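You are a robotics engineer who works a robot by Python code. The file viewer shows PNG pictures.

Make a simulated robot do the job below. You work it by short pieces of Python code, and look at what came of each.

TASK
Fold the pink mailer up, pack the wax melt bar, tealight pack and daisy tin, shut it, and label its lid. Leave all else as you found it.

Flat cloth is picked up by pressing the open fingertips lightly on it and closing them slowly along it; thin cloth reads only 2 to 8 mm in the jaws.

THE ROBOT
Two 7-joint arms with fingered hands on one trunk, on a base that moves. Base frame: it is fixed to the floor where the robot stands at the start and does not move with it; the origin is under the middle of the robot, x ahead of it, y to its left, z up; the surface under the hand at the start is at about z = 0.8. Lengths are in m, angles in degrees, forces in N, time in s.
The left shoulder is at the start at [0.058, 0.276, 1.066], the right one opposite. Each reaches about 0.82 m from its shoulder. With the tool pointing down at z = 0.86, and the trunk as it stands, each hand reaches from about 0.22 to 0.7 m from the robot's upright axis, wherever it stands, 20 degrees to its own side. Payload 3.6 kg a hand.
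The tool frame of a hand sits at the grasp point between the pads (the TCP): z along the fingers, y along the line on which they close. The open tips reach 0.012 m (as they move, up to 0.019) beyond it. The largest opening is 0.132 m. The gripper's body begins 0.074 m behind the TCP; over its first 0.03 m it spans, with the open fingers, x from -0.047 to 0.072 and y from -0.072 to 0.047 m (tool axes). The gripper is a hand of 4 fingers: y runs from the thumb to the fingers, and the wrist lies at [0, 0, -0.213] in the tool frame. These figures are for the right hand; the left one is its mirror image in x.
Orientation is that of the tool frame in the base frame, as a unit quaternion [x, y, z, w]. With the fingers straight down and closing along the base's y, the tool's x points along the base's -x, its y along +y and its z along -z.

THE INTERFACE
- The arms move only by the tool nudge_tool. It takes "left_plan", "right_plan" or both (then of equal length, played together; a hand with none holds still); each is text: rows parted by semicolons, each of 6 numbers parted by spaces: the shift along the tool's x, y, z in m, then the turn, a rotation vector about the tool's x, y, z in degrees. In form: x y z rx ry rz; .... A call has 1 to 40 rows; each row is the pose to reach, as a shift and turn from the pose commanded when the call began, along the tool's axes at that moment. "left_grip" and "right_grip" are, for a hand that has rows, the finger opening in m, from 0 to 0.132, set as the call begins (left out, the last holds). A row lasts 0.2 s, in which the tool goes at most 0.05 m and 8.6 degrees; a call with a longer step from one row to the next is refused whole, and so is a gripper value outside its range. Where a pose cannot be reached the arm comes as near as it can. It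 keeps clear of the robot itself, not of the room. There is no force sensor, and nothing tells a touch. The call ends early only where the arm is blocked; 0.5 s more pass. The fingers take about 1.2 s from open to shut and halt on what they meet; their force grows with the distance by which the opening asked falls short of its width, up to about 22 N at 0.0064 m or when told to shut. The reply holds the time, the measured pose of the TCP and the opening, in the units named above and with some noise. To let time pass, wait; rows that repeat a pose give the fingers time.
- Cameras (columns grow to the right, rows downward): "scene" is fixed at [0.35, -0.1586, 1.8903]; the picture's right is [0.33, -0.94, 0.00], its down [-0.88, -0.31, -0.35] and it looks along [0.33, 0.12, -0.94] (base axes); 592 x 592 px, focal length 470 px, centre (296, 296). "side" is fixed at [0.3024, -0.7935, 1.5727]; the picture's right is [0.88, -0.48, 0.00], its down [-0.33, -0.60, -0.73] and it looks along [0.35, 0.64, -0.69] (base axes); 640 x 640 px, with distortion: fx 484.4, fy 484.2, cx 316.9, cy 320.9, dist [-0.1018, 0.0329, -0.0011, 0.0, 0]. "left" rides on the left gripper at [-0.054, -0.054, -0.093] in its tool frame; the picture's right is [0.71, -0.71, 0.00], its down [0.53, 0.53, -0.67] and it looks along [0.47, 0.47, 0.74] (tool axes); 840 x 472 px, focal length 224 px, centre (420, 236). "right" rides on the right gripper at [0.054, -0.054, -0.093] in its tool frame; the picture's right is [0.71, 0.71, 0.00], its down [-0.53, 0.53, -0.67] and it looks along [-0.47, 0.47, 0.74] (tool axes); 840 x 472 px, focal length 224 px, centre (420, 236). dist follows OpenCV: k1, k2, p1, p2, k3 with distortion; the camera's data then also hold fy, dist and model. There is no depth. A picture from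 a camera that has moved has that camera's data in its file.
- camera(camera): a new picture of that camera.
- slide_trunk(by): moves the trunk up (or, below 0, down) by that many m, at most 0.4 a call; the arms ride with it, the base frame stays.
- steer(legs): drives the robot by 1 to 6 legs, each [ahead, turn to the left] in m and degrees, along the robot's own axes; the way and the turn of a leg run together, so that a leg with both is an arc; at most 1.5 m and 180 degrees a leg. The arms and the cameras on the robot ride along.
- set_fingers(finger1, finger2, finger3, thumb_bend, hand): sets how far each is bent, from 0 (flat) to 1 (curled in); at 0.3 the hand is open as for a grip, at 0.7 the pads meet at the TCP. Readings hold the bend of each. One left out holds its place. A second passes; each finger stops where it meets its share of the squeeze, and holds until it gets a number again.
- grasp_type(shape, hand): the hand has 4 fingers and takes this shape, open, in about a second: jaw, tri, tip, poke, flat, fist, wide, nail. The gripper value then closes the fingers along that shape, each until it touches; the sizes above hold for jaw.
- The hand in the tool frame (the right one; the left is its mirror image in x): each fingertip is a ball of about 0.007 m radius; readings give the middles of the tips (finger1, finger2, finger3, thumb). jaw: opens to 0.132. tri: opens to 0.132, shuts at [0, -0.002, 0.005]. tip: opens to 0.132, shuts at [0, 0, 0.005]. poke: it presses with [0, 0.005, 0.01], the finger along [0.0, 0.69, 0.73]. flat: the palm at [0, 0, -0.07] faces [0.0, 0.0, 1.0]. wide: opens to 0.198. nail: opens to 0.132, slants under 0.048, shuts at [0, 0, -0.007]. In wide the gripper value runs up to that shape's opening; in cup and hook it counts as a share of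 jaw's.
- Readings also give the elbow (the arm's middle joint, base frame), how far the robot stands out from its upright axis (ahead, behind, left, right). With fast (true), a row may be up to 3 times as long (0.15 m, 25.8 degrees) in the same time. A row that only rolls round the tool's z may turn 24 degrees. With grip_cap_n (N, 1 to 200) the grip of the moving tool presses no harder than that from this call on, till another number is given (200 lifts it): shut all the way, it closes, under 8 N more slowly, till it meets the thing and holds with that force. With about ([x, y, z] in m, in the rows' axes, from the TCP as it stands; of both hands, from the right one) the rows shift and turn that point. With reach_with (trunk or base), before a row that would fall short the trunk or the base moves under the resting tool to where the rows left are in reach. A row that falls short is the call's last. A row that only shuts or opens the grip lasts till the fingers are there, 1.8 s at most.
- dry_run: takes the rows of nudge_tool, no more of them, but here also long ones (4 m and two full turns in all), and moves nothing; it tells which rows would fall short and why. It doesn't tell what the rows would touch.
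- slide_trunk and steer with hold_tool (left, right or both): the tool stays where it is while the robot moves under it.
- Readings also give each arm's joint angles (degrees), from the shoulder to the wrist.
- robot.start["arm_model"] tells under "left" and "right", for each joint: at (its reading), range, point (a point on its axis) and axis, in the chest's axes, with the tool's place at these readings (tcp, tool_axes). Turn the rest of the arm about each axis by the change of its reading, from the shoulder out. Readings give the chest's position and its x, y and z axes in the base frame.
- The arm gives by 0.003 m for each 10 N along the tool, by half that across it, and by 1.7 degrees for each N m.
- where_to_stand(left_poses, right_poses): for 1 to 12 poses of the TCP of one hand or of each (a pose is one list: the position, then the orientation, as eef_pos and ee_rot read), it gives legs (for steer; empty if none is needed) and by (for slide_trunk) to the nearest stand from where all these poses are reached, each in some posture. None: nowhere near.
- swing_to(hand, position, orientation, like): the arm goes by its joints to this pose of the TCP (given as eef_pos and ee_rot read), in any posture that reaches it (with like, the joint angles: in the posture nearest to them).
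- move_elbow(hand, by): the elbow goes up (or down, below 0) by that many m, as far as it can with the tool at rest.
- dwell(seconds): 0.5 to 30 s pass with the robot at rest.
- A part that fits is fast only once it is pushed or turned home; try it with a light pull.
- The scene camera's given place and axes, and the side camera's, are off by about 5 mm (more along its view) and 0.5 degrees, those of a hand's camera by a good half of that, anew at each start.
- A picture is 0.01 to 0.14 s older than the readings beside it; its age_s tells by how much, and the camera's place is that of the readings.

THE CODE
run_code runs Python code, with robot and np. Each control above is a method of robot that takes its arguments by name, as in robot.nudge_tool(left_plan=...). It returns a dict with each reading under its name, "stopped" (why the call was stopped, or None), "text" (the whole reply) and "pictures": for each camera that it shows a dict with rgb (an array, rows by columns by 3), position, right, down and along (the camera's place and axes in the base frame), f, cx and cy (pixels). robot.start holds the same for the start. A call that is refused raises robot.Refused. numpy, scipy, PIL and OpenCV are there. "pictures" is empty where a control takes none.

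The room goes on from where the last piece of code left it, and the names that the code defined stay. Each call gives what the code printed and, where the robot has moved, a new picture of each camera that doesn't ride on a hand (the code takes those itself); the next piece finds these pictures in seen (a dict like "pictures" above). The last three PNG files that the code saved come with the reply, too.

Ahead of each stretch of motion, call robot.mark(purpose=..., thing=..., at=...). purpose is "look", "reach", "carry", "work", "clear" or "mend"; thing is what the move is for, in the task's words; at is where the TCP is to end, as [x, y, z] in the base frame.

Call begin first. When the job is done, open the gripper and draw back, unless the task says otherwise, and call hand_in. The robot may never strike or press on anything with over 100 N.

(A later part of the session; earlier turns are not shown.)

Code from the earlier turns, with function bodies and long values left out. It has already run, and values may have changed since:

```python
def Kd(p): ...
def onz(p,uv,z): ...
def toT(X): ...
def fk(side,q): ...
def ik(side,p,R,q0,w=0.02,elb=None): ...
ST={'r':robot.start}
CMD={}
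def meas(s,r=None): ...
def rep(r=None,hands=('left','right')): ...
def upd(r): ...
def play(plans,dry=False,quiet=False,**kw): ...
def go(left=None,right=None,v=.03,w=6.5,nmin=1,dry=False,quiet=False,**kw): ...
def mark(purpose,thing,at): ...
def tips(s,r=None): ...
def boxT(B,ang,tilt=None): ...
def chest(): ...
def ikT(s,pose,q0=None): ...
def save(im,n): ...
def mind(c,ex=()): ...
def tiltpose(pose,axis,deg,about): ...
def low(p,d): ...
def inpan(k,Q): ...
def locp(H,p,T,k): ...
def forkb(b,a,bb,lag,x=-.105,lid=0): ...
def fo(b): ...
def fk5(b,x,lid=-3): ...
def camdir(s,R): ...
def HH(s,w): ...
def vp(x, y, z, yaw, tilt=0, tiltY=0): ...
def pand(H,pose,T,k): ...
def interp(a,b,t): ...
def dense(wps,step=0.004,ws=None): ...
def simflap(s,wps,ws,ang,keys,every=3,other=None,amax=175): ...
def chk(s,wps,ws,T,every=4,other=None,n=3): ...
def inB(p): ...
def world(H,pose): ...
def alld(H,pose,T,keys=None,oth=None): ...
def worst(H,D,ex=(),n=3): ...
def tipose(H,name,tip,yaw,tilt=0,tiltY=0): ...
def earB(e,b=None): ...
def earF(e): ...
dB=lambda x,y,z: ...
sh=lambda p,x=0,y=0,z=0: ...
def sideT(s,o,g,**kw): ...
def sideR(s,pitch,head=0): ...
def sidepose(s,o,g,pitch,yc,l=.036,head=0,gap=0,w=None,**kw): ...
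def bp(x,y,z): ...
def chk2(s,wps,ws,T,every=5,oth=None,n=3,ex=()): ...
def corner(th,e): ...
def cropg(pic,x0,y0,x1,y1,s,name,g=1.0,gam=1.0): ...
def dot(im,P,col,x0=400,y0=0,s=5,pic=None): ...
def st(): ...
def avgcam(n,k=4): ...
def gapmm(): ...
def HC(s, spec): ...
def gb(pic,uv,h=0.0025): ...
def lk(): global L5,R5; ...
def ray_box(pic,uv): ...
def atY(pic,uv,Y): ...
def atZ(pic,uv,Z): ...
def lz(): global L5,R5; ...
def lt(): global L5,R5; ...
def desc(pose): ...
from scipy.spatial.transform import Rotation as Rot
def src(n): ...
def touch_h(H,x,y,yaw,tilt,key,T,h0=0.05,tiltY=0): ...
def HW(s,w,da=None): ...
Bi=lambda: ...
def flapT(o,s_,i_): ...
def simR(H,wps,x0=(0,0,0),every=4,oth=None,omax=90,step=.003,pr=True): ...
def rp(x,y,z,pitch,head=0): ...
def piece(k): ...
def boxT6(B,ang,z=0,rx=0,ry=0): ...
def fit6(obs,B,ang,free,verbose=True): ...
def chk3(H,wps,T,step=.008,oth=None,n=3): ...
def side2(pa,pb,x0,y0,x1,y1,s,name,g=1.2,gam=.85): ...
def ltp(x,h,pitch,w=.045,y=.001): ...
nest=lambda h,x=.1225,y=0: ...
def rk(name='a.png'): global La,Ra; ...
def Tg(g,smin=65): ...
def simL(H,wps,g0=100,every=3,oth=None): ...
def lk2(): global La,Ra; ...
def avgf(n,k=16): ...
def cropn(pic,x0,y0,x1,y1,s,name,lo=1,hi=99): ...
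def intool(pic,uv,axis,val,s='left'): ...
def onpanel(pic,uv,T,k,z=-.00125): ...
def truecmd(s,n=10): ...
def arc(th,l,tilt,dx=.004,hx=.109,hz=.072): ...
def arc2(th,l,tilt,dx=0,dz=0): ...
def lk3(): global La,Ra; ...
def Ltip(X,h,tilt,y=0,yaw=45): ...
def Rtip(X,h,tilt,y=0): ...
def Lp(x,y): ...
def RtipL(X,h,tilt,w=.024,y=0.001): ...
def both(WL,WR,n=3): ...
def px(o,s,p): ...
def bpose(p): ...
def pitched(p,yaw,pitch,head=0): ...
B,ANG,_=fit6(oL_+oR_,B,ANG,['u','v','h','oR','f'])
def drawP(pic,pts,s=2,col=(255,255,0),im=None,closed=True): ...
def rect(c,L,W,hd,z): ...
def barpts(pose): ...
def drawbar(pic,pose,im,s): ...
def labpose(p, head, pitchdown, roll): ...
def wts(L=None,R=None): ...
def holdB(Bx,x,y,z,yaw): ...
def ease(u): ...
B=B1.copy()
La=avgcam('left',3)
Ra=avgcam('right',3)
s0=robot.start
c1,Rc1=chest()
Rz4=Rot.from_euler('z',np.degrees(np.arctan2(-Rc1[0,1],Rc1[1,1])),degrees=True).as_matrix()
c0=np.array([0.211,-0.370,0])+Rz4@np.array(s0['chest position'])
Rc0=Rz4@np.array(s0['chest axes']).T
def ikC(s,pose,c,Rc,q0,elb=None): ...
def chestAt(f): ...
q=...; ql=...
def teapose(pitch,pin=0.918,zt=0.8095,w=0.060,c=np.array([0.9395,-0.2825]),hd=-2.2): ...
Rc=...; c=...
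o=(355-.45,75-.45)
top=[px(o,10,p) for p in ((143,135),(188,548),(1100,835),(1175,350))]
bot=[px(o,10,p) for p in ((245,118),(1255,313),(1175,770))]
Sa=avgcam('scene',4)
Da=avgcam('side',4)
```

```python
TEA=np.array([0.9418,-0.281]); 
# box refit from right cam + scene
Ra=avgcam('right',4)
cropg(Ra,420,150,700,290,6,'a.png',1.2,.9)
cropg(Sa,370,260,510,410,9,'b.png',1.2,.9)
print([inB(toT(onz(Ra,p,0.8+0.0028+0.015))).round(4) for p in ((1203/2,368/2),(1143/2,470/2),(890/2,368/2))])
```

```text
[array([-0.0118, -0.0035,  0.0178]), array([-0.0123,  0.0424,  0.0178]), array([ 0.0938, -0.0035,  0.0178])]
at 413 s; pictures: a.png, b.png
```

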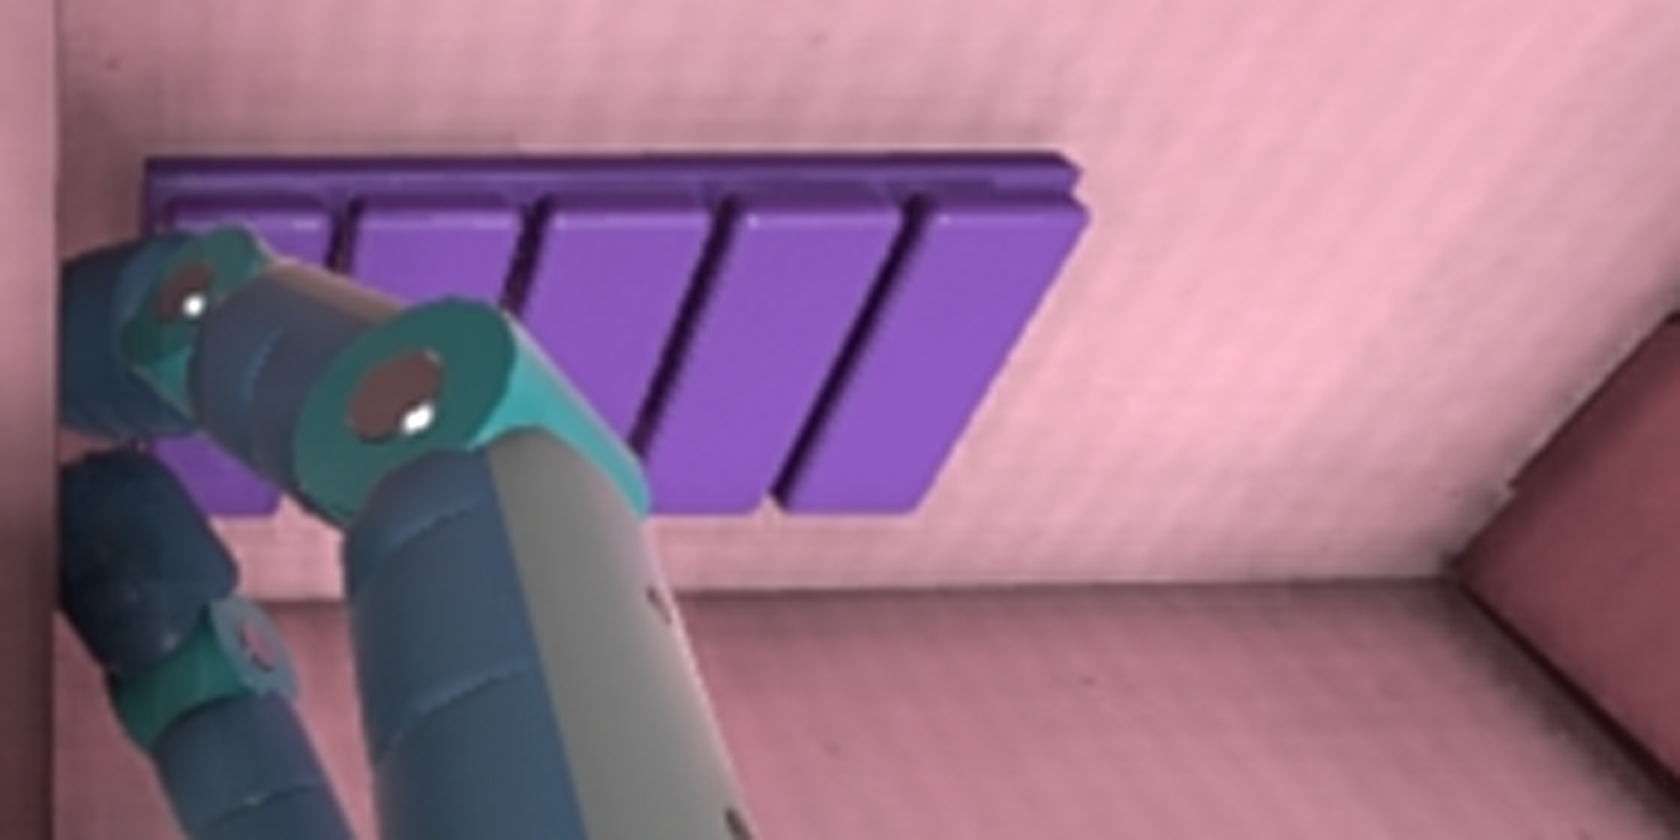

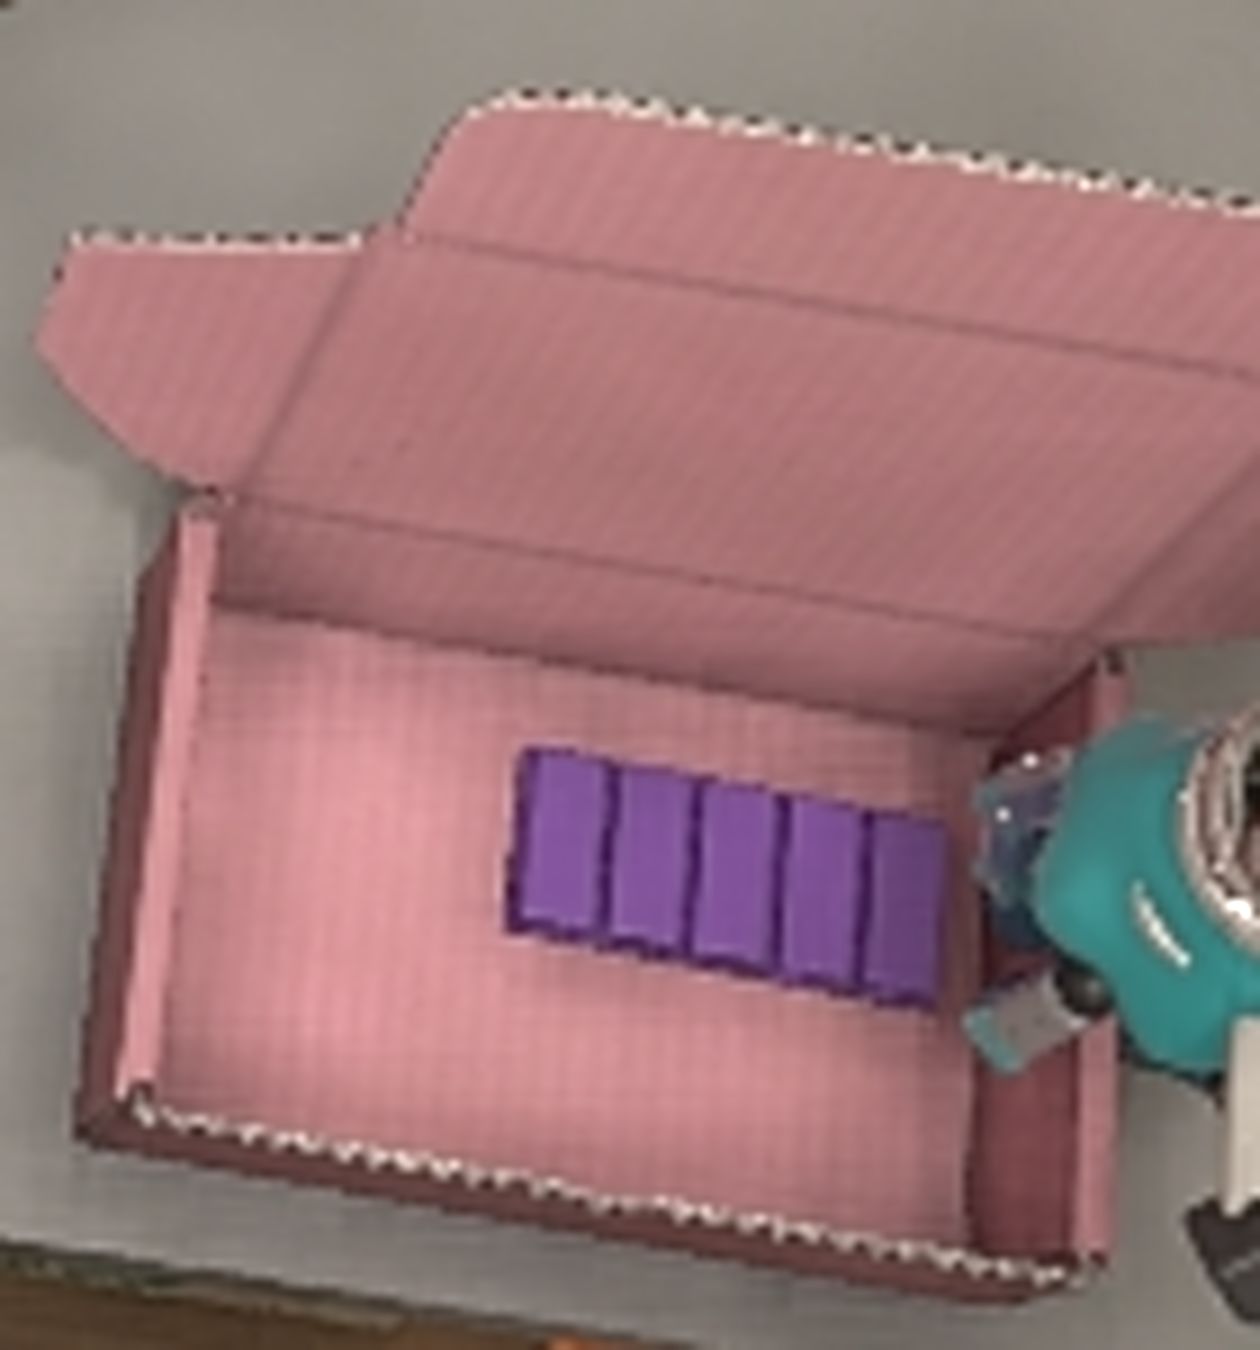

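```python
o=(370-.445,260-.445)
obs=[(Sa,'base',(-.1165,-.0754,-.0015),px(o,9,(75,1135))),(Sa,'base',(-.1068,.0727,.0013),px(o,9,(212,603))),(Sa,'base',(.1068,.0727,.0013),px(o,9,(995,738))),
 (Ra,'base',(-.1068,.0727,.0013),px((420-.42,150-.42),6,(1450,575)),2)]
B2,_,_=fit6(obs,B,ANG,['u','v','h']); print(B2)
Bold=B.copy(); B=B2
print([inB(toT(onz(Ra,px((420-.42,150-.42),6,p),0.8028))).round(4) for p in ((148,157),(1060,152))],[inB(toT(onz(Sa,px(o,9,p),0.8028))).round(4) for p in ((505,935),(935,1010))], inB(meas('right')[0]))
T=boxT(B,ANG)
def boxd(P,lo,hi): 
    d=np.maximum(np.maximum(lo-P,P-hi),0); ins=np.minimum(P-lo,hi-P).min(1); return np.where(ins>0,-ins,np.linalg.norm(d,axis=1))
def toBx(P): M=np.linalg.inv(boxT(B,{})['base']); return P@M[:3,:3].T+M[:3,3]
BARLO,BARHI=np.array([-0.016,-0.003,0]),np.array([0.094,0.047,0.018])
def packpts(g):
    P=[]
    e=np.array([np.cos(np.radians(-2.1)),np.sin(np.radians(-2.1))]); n=np.array([-e[1],e[0]])
    for i in np.linspace(-1,1,26):
        for j in ((-1,1) if abs(i)<1 else np.linspace(-1,1,5)):
            for z in (.8,.8168): P.append(np.r_[TEA+e*i*.0625+n*j*.0215,z])
    return (np.array(P)-g[0])@g[1]
def placepose(g,X,Y,yaw,dz=0):
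    # rigid move of the pack (centre TEA, heading -2.1) to box (X,Y), far end along +X turned by yaw
    Rz=Rot.from_euler('z',(B[2]-90+yaw)+2.1,degrees=True).as_matrix()
    return (bp(X,Y,0.0028+dz)+Rz@(g[0]-np.r_[TEA,0.8]),Rz@g[1])
HRc=HW('right',0.013)
def score(g,X,Y,yaw,w=0.068,show=False):
    p=placepose(g,X,Y,yaw); H=HW('left',w); D=alld(H,p,T,keys=['f','b','iL','sL','lid'],oth=(HRc,CMD['right']))
    D.pop('table'); D['bar']=boxd(toBx(world(H,p)),BARLO,BARHI)-H[2]
    Pk=toBx(packpts(g)@p[1].T+p[0])
    m={'pack-bar':boxd(Pk,BARLO,BARHI).min(),'pack-front':Pk[:,1].min()+.0727-.006}
    m.update({k:v.min() for k,v in D.items()})
    if show: print({k:round(v*1e3,1) for k,v in m.items()})
    return min(m.values())
from scipy.optimize import minimize
for pitch,pin in ((34,.922),(36,.922),(36,.93),(38,.93)):
    g=teapose(pitch,pin,c=TEA,hd=-2.1)
    s=minimize(lambda x:-score(g,x[0]/1e3,x[1]/1e3,x[2])*1e3,[-10,-27,-8],method='Nelder-Mead',options={'initial_simplex':np.array([[-10,-27,-8],[-16,-27,-8],[-10,-31,-8],[-10,-27,-14.]]),'maxfev':150})
    print(pitch,pin,s.x.round(1),-s.fun); score(g,s.x[0]/1e3,s.x[1]/1e3,s.x[2],show=True)
```

```text
{'u': 593.3, 'v': -495.4, 'h': -1.7} res [ 0.4  2.5 -7.7 -1.  -0.5  0.5 -7.7 -0. ]
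[ 0.5933 -0.4954 -1.6912]
[array([ 0.0924, -0.0024,  0.0028]), array([-0.0181, -0.0005,  0.0028])] [array([-0.0146, -0.0023,  0.0028]), array([ 0.0956, -0.0019,  0.0028])] [0.1104 0.     0.0572]
34 0.922 [-17.5 -26.8  -3.9] 2.489054951470562
{'pack-bar': np.float64(2.5), 'pack-front': np.float64(14.2), 'f': np.float64(2.5), 'b': np.float64(48.9), 'iL': np.float64(3.7), 'sL': np.float64(3.7), 'lid': np.float64(57.0), 'other': np.float64(68.1), 'bar': np.float64(14.7)}
36 0.922 [-13.4 -27.1  -4.3] 2.507078860172089
{'pack-bar': np.float64(2.5), 'pack-front': np.float64(13.5), 'f': np.float64(2.5), 'b': np.float64(48.7), 'iL': np.float64(2.6), 'sL': np.float64(2.6), 'lid': np.float64(56.5), 'other': np.float64(65.2), 'bar': np.float64(10.2)}
36 0.93 [-17.9 -26.6  -4.3] 2.3969336706303217
{'pack-bar': np.float64(2.4), 'pack-front': np.float64(13.9), 'f': np.float64(2.4), 'b': np.float64(48.8), 'iL': np.float64(4.6), 'sL': np.float64(4.6), 'lid': np.float64(56.2), 'other': np.float64(62.0), 'bar': np.float64(6.8)}
38 0.93 [-14.9 -27.   -4.8] 2.409395098563752
{'pack-bar': np.float64(2.4), 'pack-front': np.float64(13.0), 'f': np.float64(2.4), 'b': np.float64(48.7), 'iL': np.float64(3.1), 'sL': np.float64(3.1), 'lid': np.float64(55.7), 'other': np.float64(60.3), 'bar': np.float64(3.5)}
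at 413 s; pictures: none, as the robot has not moved
```

```python
g=teapose(36,0.926,c=TEA,hd=-2.1); print(g[0])
mark('reach','tealight pack',g[0])
r=upd(robot.slide_trunk(by=-0.23,hold_tool='both'))
print(r['text']); rep(r)
print(chest())
```

```text
[ 0.9442 -0.2811  0.8289]
clock: 417.5
left_eef_pos: [0.8799, -0.1141, 0.942]
left_ee_rot: [0.282, 0.909, 0.142, 0.273]
left_gripper_width: 0.0787
left_shape: jaw
left_bend: [0.46, 0.46, 0.46, 0.46]
left_fingertips: [[-0.0461, 0.0, 0.0052], [-0.0008, 0.0458, 0.0044], [0.0465, -0.0007, 0.0054], [0.0002, -0.0457, 0.0048]]
left_joint angles: [78.4, 18.2, -38.5, 75.9, 35.1, -94.4, 93.4]
left_elbow: [0.5565, 0.0351, 0.9982]
right_eef_pos: [0.6918, -0.4889, 0.8604]
right_ee_rot: [0.32, 0.947, 0.0, -0.002]
right_gripper_width: 0.0147
right_shape: jaw
right_bend: [0.67, 0.67, 0.67, 0.65]
right_fingertips: [[0.013, 0.0006, 0.0054], [-0.0001, 0.0121, 0.0039], [-0.0124, -0.0001, 0.0048], [-0.0007, -0.0112, 0.0041]]
right_joint angles: [69.9, 73.0, -57.9, 129.7, 92.5, -91.0, 33.6]
right_elbow: [0.6437, -0.7758, 1.0659]
trunk travel left (down, up): [-0.326, 0.349]
robot x, y, heading: [0.2749, -0.3257, 14.5]
stands out: [0.683, 0.26, 0.354, 0.589]
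chest position: [0.2897, -0.3227, 1.0492]
chest axes: [[0.9654, 0.2488, -0.0778], [-0.2496, 0.9684, 0.0], [0.0754, 0.0194, 0.997]]
left p [ 0.8444 -0.2725  0.942 ] err mm [-0.6 -0.5  2. ] rot err [-0.2  0.2 -0. ] w 0.0787 q [78.4, 18.2, -38.5, 75.9, 35.1, -94.4, 93.4] elbow [ 0.554 -0.067  0.998]
right p [ 0.5911 -0.6068  0.8604] err mm [ 2.  -0.4  0.4] rot err [0.1 0.2 0.2] w 0.0147 q [69.9, 73.0, -57.9, 129.7, 92.5, -91.0, 33.6] elbow [ 0.492 -0.88   1.066]
(array([ 0.226 , -0.3701,  1.0492]), array([[ 0.9946, -0.0689,  0.0777],
       [ 0.0687,  0.9977,  0.0053],
       [-0.0778,  0.    ,  0.997 ]]))
at 417 s; pictures: scene, side
```

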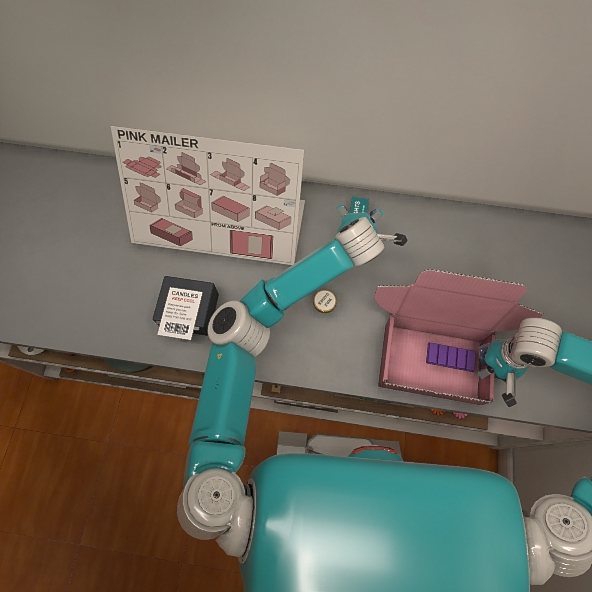

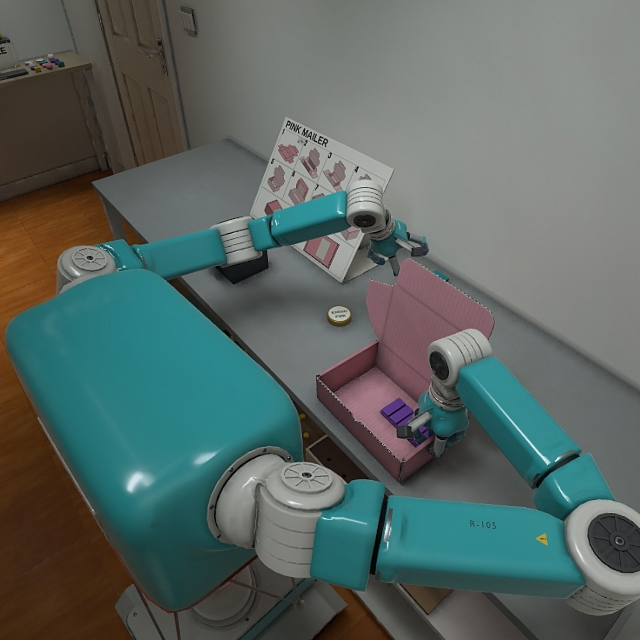

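```python
for s in('left','right'):
    tc=truecmd(s); print(s,((tc-CMD[s][0])*1e3).round(1)); 
g=teapose(36,0.922,zt=0.8118,w=0.0666,c=TEA,hd=-2.1); print(g[0])
hov=(g[0]+np.array([-0.008,0.0003,0.028]),g[1])
go(left=[hov,g],dry=True)
```

```text
left [-0.3 -0.4  0.8]
right [ 0.4  0.6 -1.5]
[ 0.9421 -0.281   0.8326]
dry: every row is in reach
left fingertips at the last pose, as now bent (base frame): [[1.011, -0.133, 0.848], [1.001, -0.069, 0.848], [0.949, -0.076, 0.81], [0.959, -0.141, 0.81]]
at 417 s; pictures: scene, side
```

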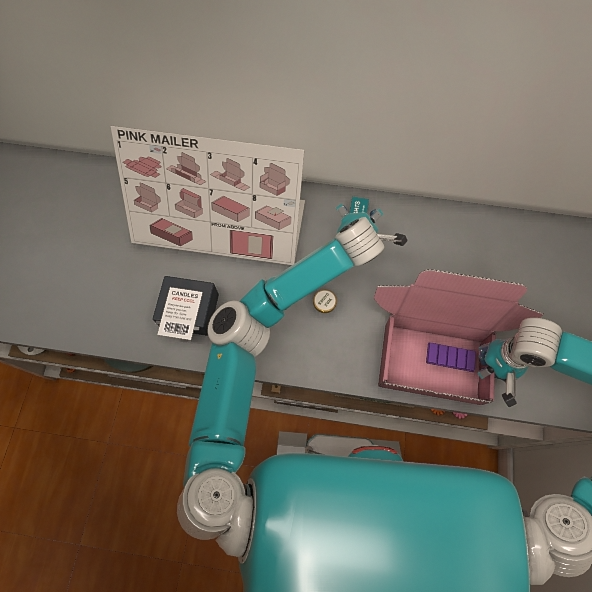

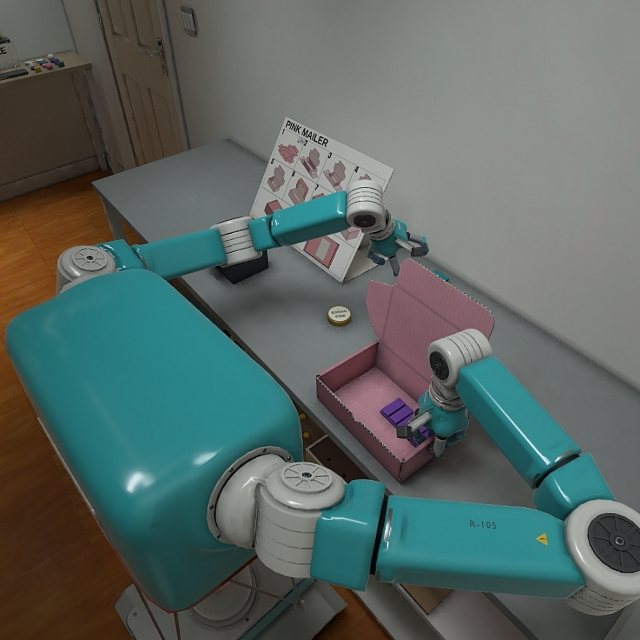

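```python
hov=(g[0]+np.array([-0.006,0.0003,0.022]),g[1])
go(left=[(np.array([0.905,-0.279,0.895]),g[1]),hov],v=.028)
La=avgcam('left',3); Sa=avgcam('scene',3)
im=drawP(La,rect(TEA,.125,.043,-2.1,.8168)); im=drawP(La,rect(TEA,.125,.043,-2.1,.8),im=im); save(im,'a.png')
print(tips('left').round(4))
```

```text
TEXT ["left joints allow a turn about the tool's z of: [250.0, -100.0]"]
left p [ 0.9355 -0.2819  0.8548] err mm [-0.6 -1.2  0.2] rot err [ 0.1  0.1 -0.1] w 0.0787 q [85.4, 4.9, -39.0, 30.3, 34.5, -64.7, 76.9] elbow [ 0.55  -0.148  1.015]
[[ 0.9637 -0.3156  0.8696]
 [ 0.966  -0.2513  0.8706]
 [ 0.9129 -0.2486  0.8309]
 [ 0.9108 -0.3131  0.8318]]
at 419 s; pictures: scene, side, a.png
```

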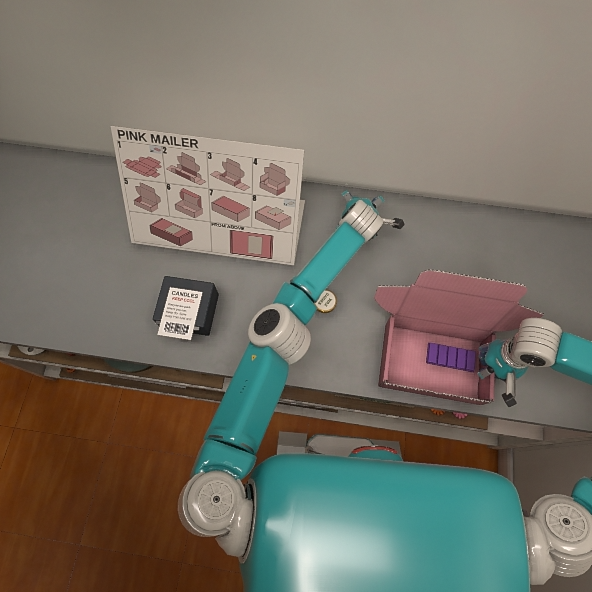

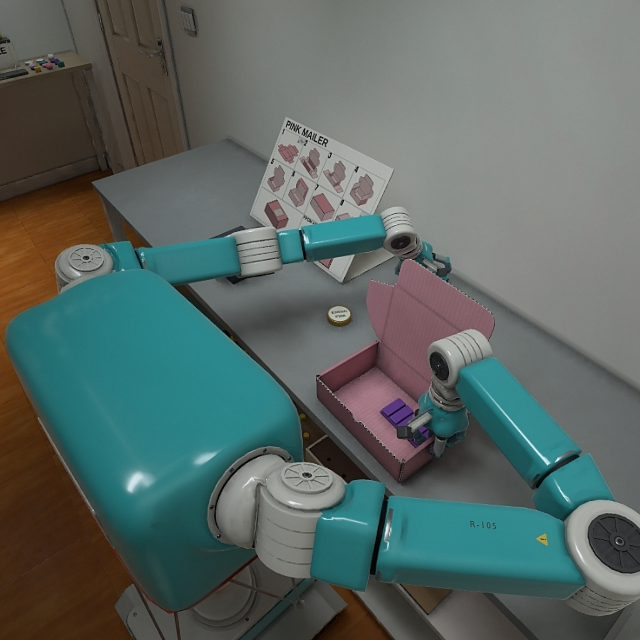

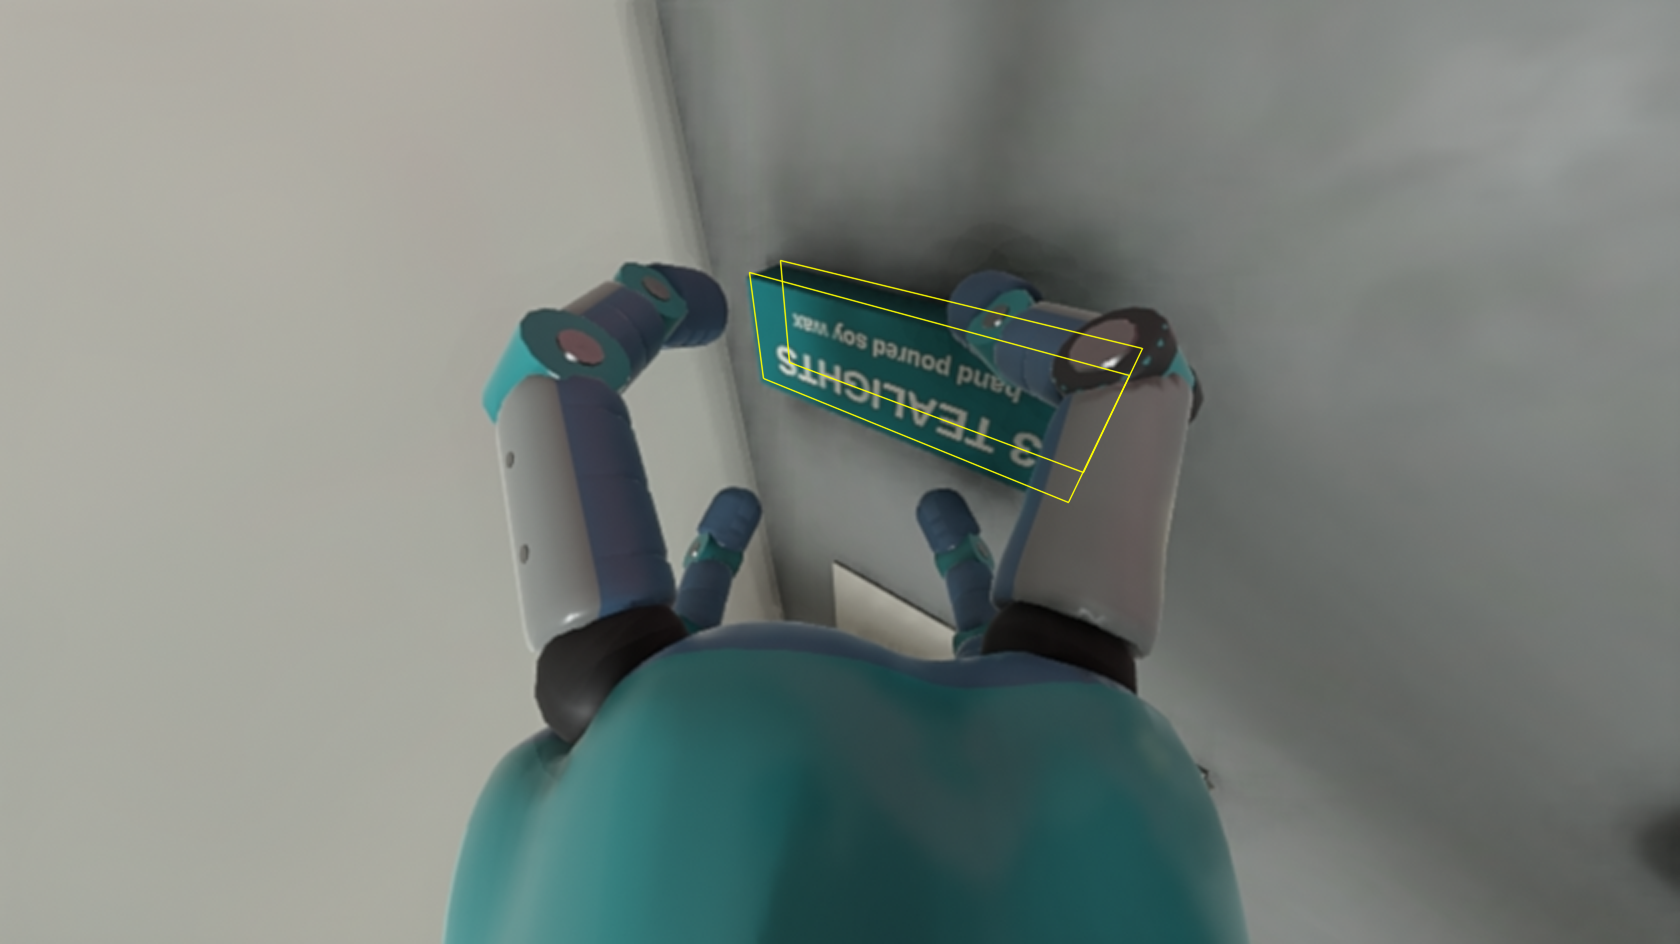

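```python
g=(g[0]+np.array([0.0005,0.0015,0.0002]),g[1])
go(left=[g],v=.012,nmin=2)
print(tips('left').round(4))
r=play({'left':[g]},left_grip=0.04)
print(tips('left').round(4),r['left_bend'])
La=avgcam('left',3)
im=drawP(La,rect(TEA,.125,.043,-2.1,.8168)); im=drawP(La,rect(TEA,.125,.043,-2.1,.8),im=im); save(im,'a.png')
```

```text
TEXT ["left joints allow a turn about the tool's z of: [250.0, -100.0]"]
left p [ 0.9409 -0.2782  0.8312] err mm [-1.8  1.3 -1.6] rot err [ 0.1  0.1 -0. ] w 0.0787 q [87.6, 1.3, -38.1, 18.9, 35.4, -57.9, 73.2] elbow [ 0.548 -0.166  1.022]
[[ 0.9691 -0.3119  0.8461]
 [ 0.9713 -0.2475  0.847 ]
 [ 0.9182 -0.2449  0.8073]
 [ 0.9162 -0.3095  0.8082]]
TEXT ["left joints allow a turn about the tool's z of: [250.0, -100.0]"]
left p [ 0.941  -0.278   0.8313] err mm [-1.6  1.5 -1.5] rot err [ 0.1  0.1 -0. ] w 0.0504 q [87.6, 1.3, -38.2, 18.9, 35.4, -57.9, 73.2] elbow [ 0.544 -0.169  1.022]
[[ 0.9431 -0.2835  0.8383]
 [ 0.9424 -0.2732  0.8385]
 [ 0.9235 -0.2517  0.8121]
 [ 0.9231 -0.3018  0.8144]] [0.73, 0.74, 0.52, 0.53]
at 421 s; pictures: scene, side, a.png
```

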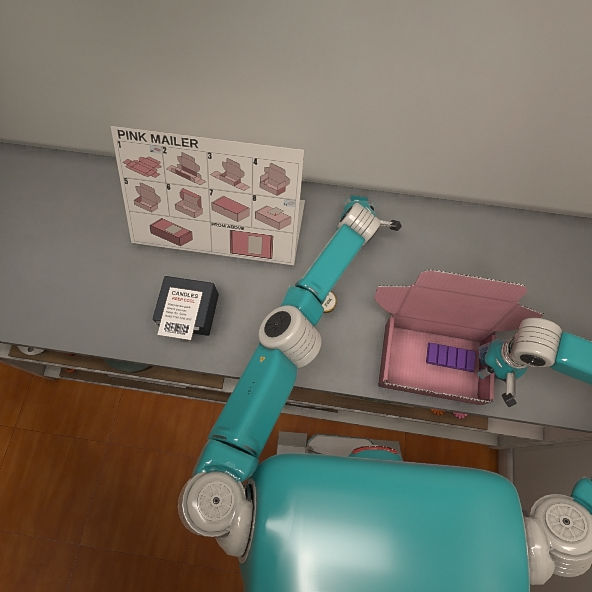

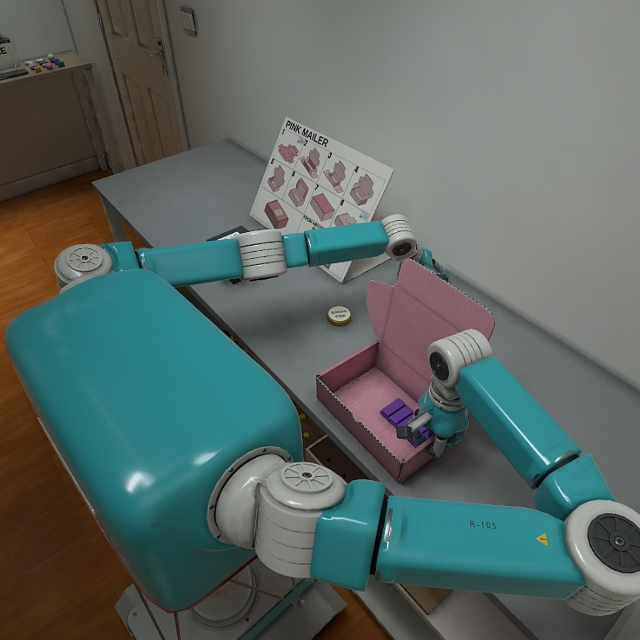

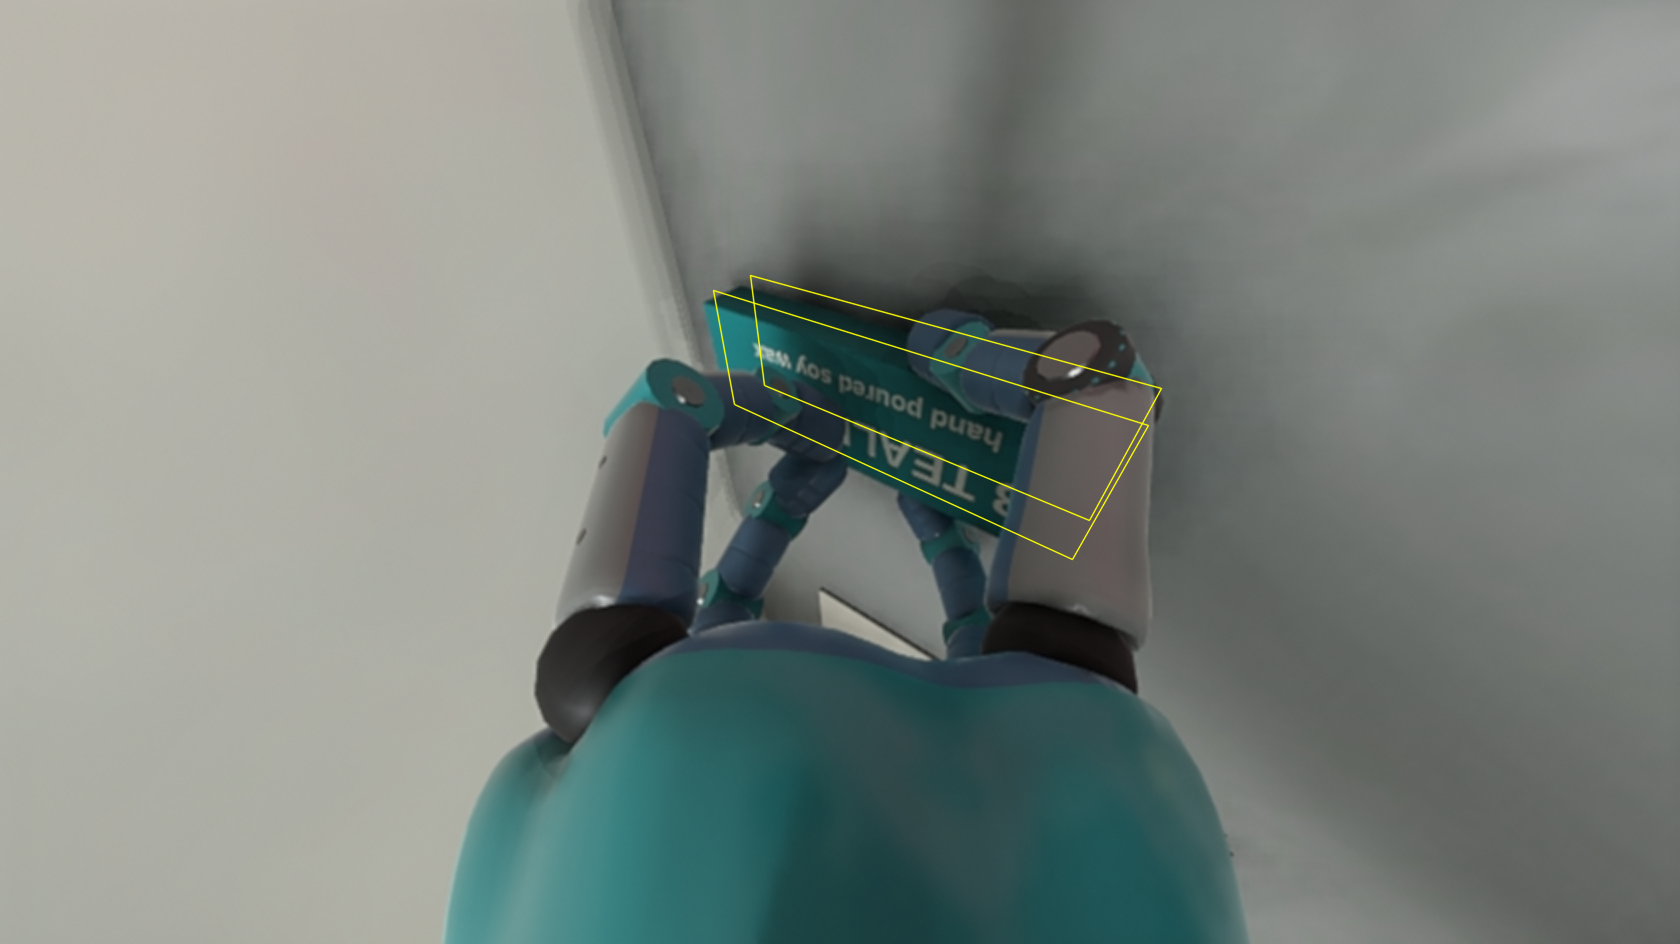

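```python
ft=np.array(ST['r']['left_fingertips']); print(ft)
def Hnow(s):
    ft=np.array(ST['r'][s+'_fingertips']); spec={}
    for k,t in zip(('f1','f2','f3','th'),ft):
        r=np.hypot(t[0],t[1]); spec[k]=(r,t[2],np.interp(r,[.014,.03,.047,.073],[-45,-40,-30,-10]))
    return HC(s,spec)
HLp=Hnow('left')
TEA0=TEA.copy(); TEA=TEA0+np.array([0.004,0.004]); gm=meas('left')
PK=packpts(gm)
HP=(np.r_[HLp[0],['pack']*len(PK)],np.r_[HLp[1],PK],np.r_[HLp[2],np.zeros(len(PK))])
fin=placepose(gm,-0.014,-0.0275,-4.0)
def hp(p,head): return (np.array(p),Rot.from_euler('z',head,degrees=True).as_matrix()@g[1])
W=[hp(g[0]+np.array([-.012,0.003,.035]),0),hp((0.86,-0.25,0.915),-5),hp((0.76,-0.215,0.935),-18),hp((0.665,-0.225,0.945),-42),hp((0.60,-0.30,0.945),-70),hp((0.578,-0.40,0.94),-88),sh(fin,-0.012,0.003,0.098),sh(fin,-0.002,0.002,0.06)]
q=ST['r']['left_joint angles']
for t,p,w in dense([CMD['left']]+W+[fin],.03):
    q,e,el=ikT('left',p,q); print('%.2f'%t,p[0].round(3),worst(HP,alld(HP,p,T,oth=(HRc,CMD['right'])),n=2),np.round(q),round(e,1),el.round(2))
```

```text
[[-0.008   0.0004 -0.0043]
 [-0.0002  0.0071 -0.0051]
 [ 0.0367 -0.0004  0.0047]
 [-0.0006 -0.034   0.0037]]
0.50 [ 0.937 -0.278  0.85 ] [(19, 'pack', 'table'), (76, 'wrist', 'wL')] [ 85.   5. -39.  30.  34. -64.  76.] 0.0 [ 0.55 -0.15  1.01]
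1.00 [ 0.931 -0.277  0.868] [(36, 'pack', 'table'), (77, 'wrist', 'wL')] [ 84.   8. -39.  37.  34. -69.  78.] 0.0 [ 0.55 -0.13  1.01]
1.33 [ 0.907 -0.268  0.884] [(52, 'pack', 'table'), (73, 'wrist', 'wL')] [ 79.  13. -39.  54.  34. -77.  81.] 0.0 [ 0.55 -0.1   0.99]
1.67 [ 0.884 -0.259  0.899] [(68, 'pack', 'table'), (75, 'wrist', 'wL')] [ 76.  17. -38.  66.  35. -83.  82.] 0.0 [ 0.55 -0.07  0.98]
2.00 [ 0.86  -0.25   0.915] [(79, 'cam', 'wL'), (84, 'pack', 'table')] [ 74.  21. -37.  75.  37. -87.  83.] 0.0 [ 0.54 -0.05  0.98]
2.25 [ 0.835 -0.241  0.92 ] [(53, 'cam', 'wL'), (86, 'cam', 'lid')] [ 71.  24. -36.  84.  39. -90.  82.] 0.0 [ 0.54 -0.02  0.97]
2.50 [ 0.81  -0.232  0.925] [(35, 'cam', 'wL'), (81, 'cam', 'lid')] [ 68.  28. -34.  92.  42. -93.  82.] 0.0 [ 0.53 -0.    0.96]
2.75 [ 0.785 -0.224  0.93 ] [(33, 'cam', 'wL'), (88, 'cam', 'lid')] [ 66.  31. -33.  99.  45. -95.  81.] 0.0 [0.52 0.02 0.95]
3.00 [ 0.76  -0.215  0.935] [(48, 'cam', 'wL'), (102, 'cam', 'lid')] [ 63.  33. -31. 106.  48. -97.  80.] 0.0 [0.51 0.03 0.95]
3.25 [ 0.736 -0.218  0.938] [(67, 'cam', 'wL'), (106, 'pack', 'table')] [ 62.  35. -29. 111.  52. -97.  77.] 0.0 [0.5  0.04 0.94]
3.50 [ 0.712 -0.22   0.94 ] [(73, 'f1p', 'wL'), (109, 'pack', 'table')] [ 60.  36. -28. 115.  56. -97.  74.] 0.0 [0.5  0.05 0.94]
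3.75 [ 0.689 -0.222  0.942] [(66, 'pack', 'wL'), (111, 'pack', 'table')] [ 58.  38. -26. 119.  60. -97.  71.] 0.0 [0.49 0.06 0.94]
4.00 [ 0.665 -0.225  0.945] [(46, 'pack', 'wL'), (107, 'pack', 'lid')] [ 57.  39. -24. 122.  65. -97.  68.] 0.0 [0.49 0.07 0.93]
4.25 [ 0.649 -0.244  0.945] [(24, 'pack', 'wL'), (83, 'pack', 'oL')] [ 57.  37. -25. 123.  68. -97.  64.] 0.0 [0.49 0.06 0.93]
4.50 [ 0.633 -0.262  0.945] [(19, 'pack', 'wL'), (64, 'pack', 'oL')] [ 58.  36. -26. 124.  71. -96.  60.] 0.0 [0.49 0.05 0.93]
4.75 [ 0.616 -0.281  0.945] [(19, 'pack', 'wL'), (50, 'pack', 'oL')] [ 59.  34. -27. 124.  73. -96.  56.] 0.0 [0.5  0.04 0.93]
5.00 [ 0.6   -0.3    0.945] [(39, 'pack', 'wL'), (41, 'pack', 'oL')] [ 60.  32. -28. 123.  76. -96.  53.] 0.0 [0.5  0.03 0.93]
5.25 [ 0.594 -0.325  0.944] [(38, 'pack', 'iL'), (38, 'pack', 'oL')] [ 62.  29. -30. 121.  76. -95.  50.] 0.0 [0.51 0.01 0.93]
5.50 [ 0.589 -0.35   0.942] [(37, 'pack', 'iL'), (37, 'pack', 'oL')] [ 63.  25. -33. 119.  76. -94.  48.] 0.0 [ 0.52 -0.01  0.93]
5.75 [ 0.584 -0.375  0.941] [(36, 'pack', 'iL'), (36, 'pack', 'oL')] [ 65.  22. -35. 115.  76. -94.  45.] 0.0 [ 0.53 -0.03  0.94]
6.00 [ 0.578 -0.4    0.94 ] [(34, 'pack', 'iL'), (34, 'pack', 'oL')] [ 67.  19. -36. 112.  77. -93.  41.] 0.0 [ 0.53 -0.05  0.94]
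6.33 [ 0.575 -0.421  0.937] [(32, 'pack', 'iL'), (32, 'pack', 'oL')] [ 68.  16. -38. 109.  76. -92.  40.] 0.0 [ 0.53 -0.07  0.94]
6.67 [ 0.572 -0.443  0.935] [(29, 'pack', 'iL'), (29, 'pack', 'oL')] [ 70.  13. -40. 106.  75. -91.  39.] 0.0 [ 0.54 -0.08  0.94]
7.00 [ 0.569 -0.464  0.932] [(32, 'pack', 'iL'), (32, 'pack', 'sL')] [ 71.  10. -41. 103.  75. -90.  37.] 0.0 [ 0.54 -0.1   0.95]
7.50 [ 0.568 -0.469  0.913] [(23, 'pack', 'iL'), (23, 'pack', 'sL')] [ 69.  10. -43. 102.  73. -88.  36.] 0.0 [ 0.53 -0.1   0.94]
8.00 [ 0.568 -0.474  0.894] [(17, 'thm', 'f'), (27, 'pack', 'iL')] [ 68.   9. -45. 102.  71. -86.  35.] 0.0 [ 0.53 -0.1   0.93]
8.33 [ 0.567 -0.474  0.874] [(8, 'thp', 'f'), (23, 'thp', 'iL')] [ 66.   9. -47. 102.  69. -85.  34.] 0.0 [ 0.52 -0.1   0.91]
8.67 [ 0.566 -0.475  0.854] [(4, 'thp', 'f'), (17, 'thp', 'iL')] [ 64.   9. -49. 101.  68. -83.  33.] 0.0 [ 0.52 -0.1   0.9 ]
9.00 [ 0.565 -0.476  0.834] [(0, 'pack', 'base'), (2, 'thp', 'f')] [ 62.   9. -50. 101.  66. -81.  32.] 0.0 [ 0.51 -0.09  0.89]
at 421 s; pictures: none, as the robot has not moved
```

```python
mark('carry','tealight pack',fin[0])
go(left=[hp(g[0]+np.array([-.010,0.003,.03]),0),hp((0.88,-0.255,0.905),-3),hp((0.815,-0.228,0.93),-9)],v=.028)
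La=avgcam('left',3); pm=meas('left')
def drawpack(pic,pose,s=2,im=None):
    e=np.array([np.cos(np.radians(-2.1)),np.sin(np.radians(-2.1))])
    for z in (.8,.8168):
        Q=(np.array(rect(TEA,.125,.043,-2.1,z))-gm[0])@gm[1]@pose[1].T+pose[0]
        im=drawP(pic,Q,s=s,col=(0,255,0),im=im)
    return im
save(drawpack(La,pm),'a.png'); Da=avgcam('side',3); save(drawpack(Da,pm,5)[900:1700,1500:2500],'b.png')
print(ST['r']['left_fingertips'])
```

```text
TEXT ["left joints allow a turn about the tool's z of: [280.0, -120.0]"]
left p [ 0.8139 -0.229   0.9319] err mm [-1.1 -1.   1.9] rot err [ 0.1  0.2 -0. ] w 0.0496 q [70.1, 27.7, -34.7, 90.8, 42.1, -94.1, 83.7] elbow [ 0.535 -0.006  0.968]
[[-0.0082, 0.0007, -0.0039], [-0.0002, 0.0071, -0.0051], [0.0367, -0.0004, 0.0047], [-0.0006, -0.034, 0.0037]]
at 423 s; pictures: scene, side, a.png, b.png
```

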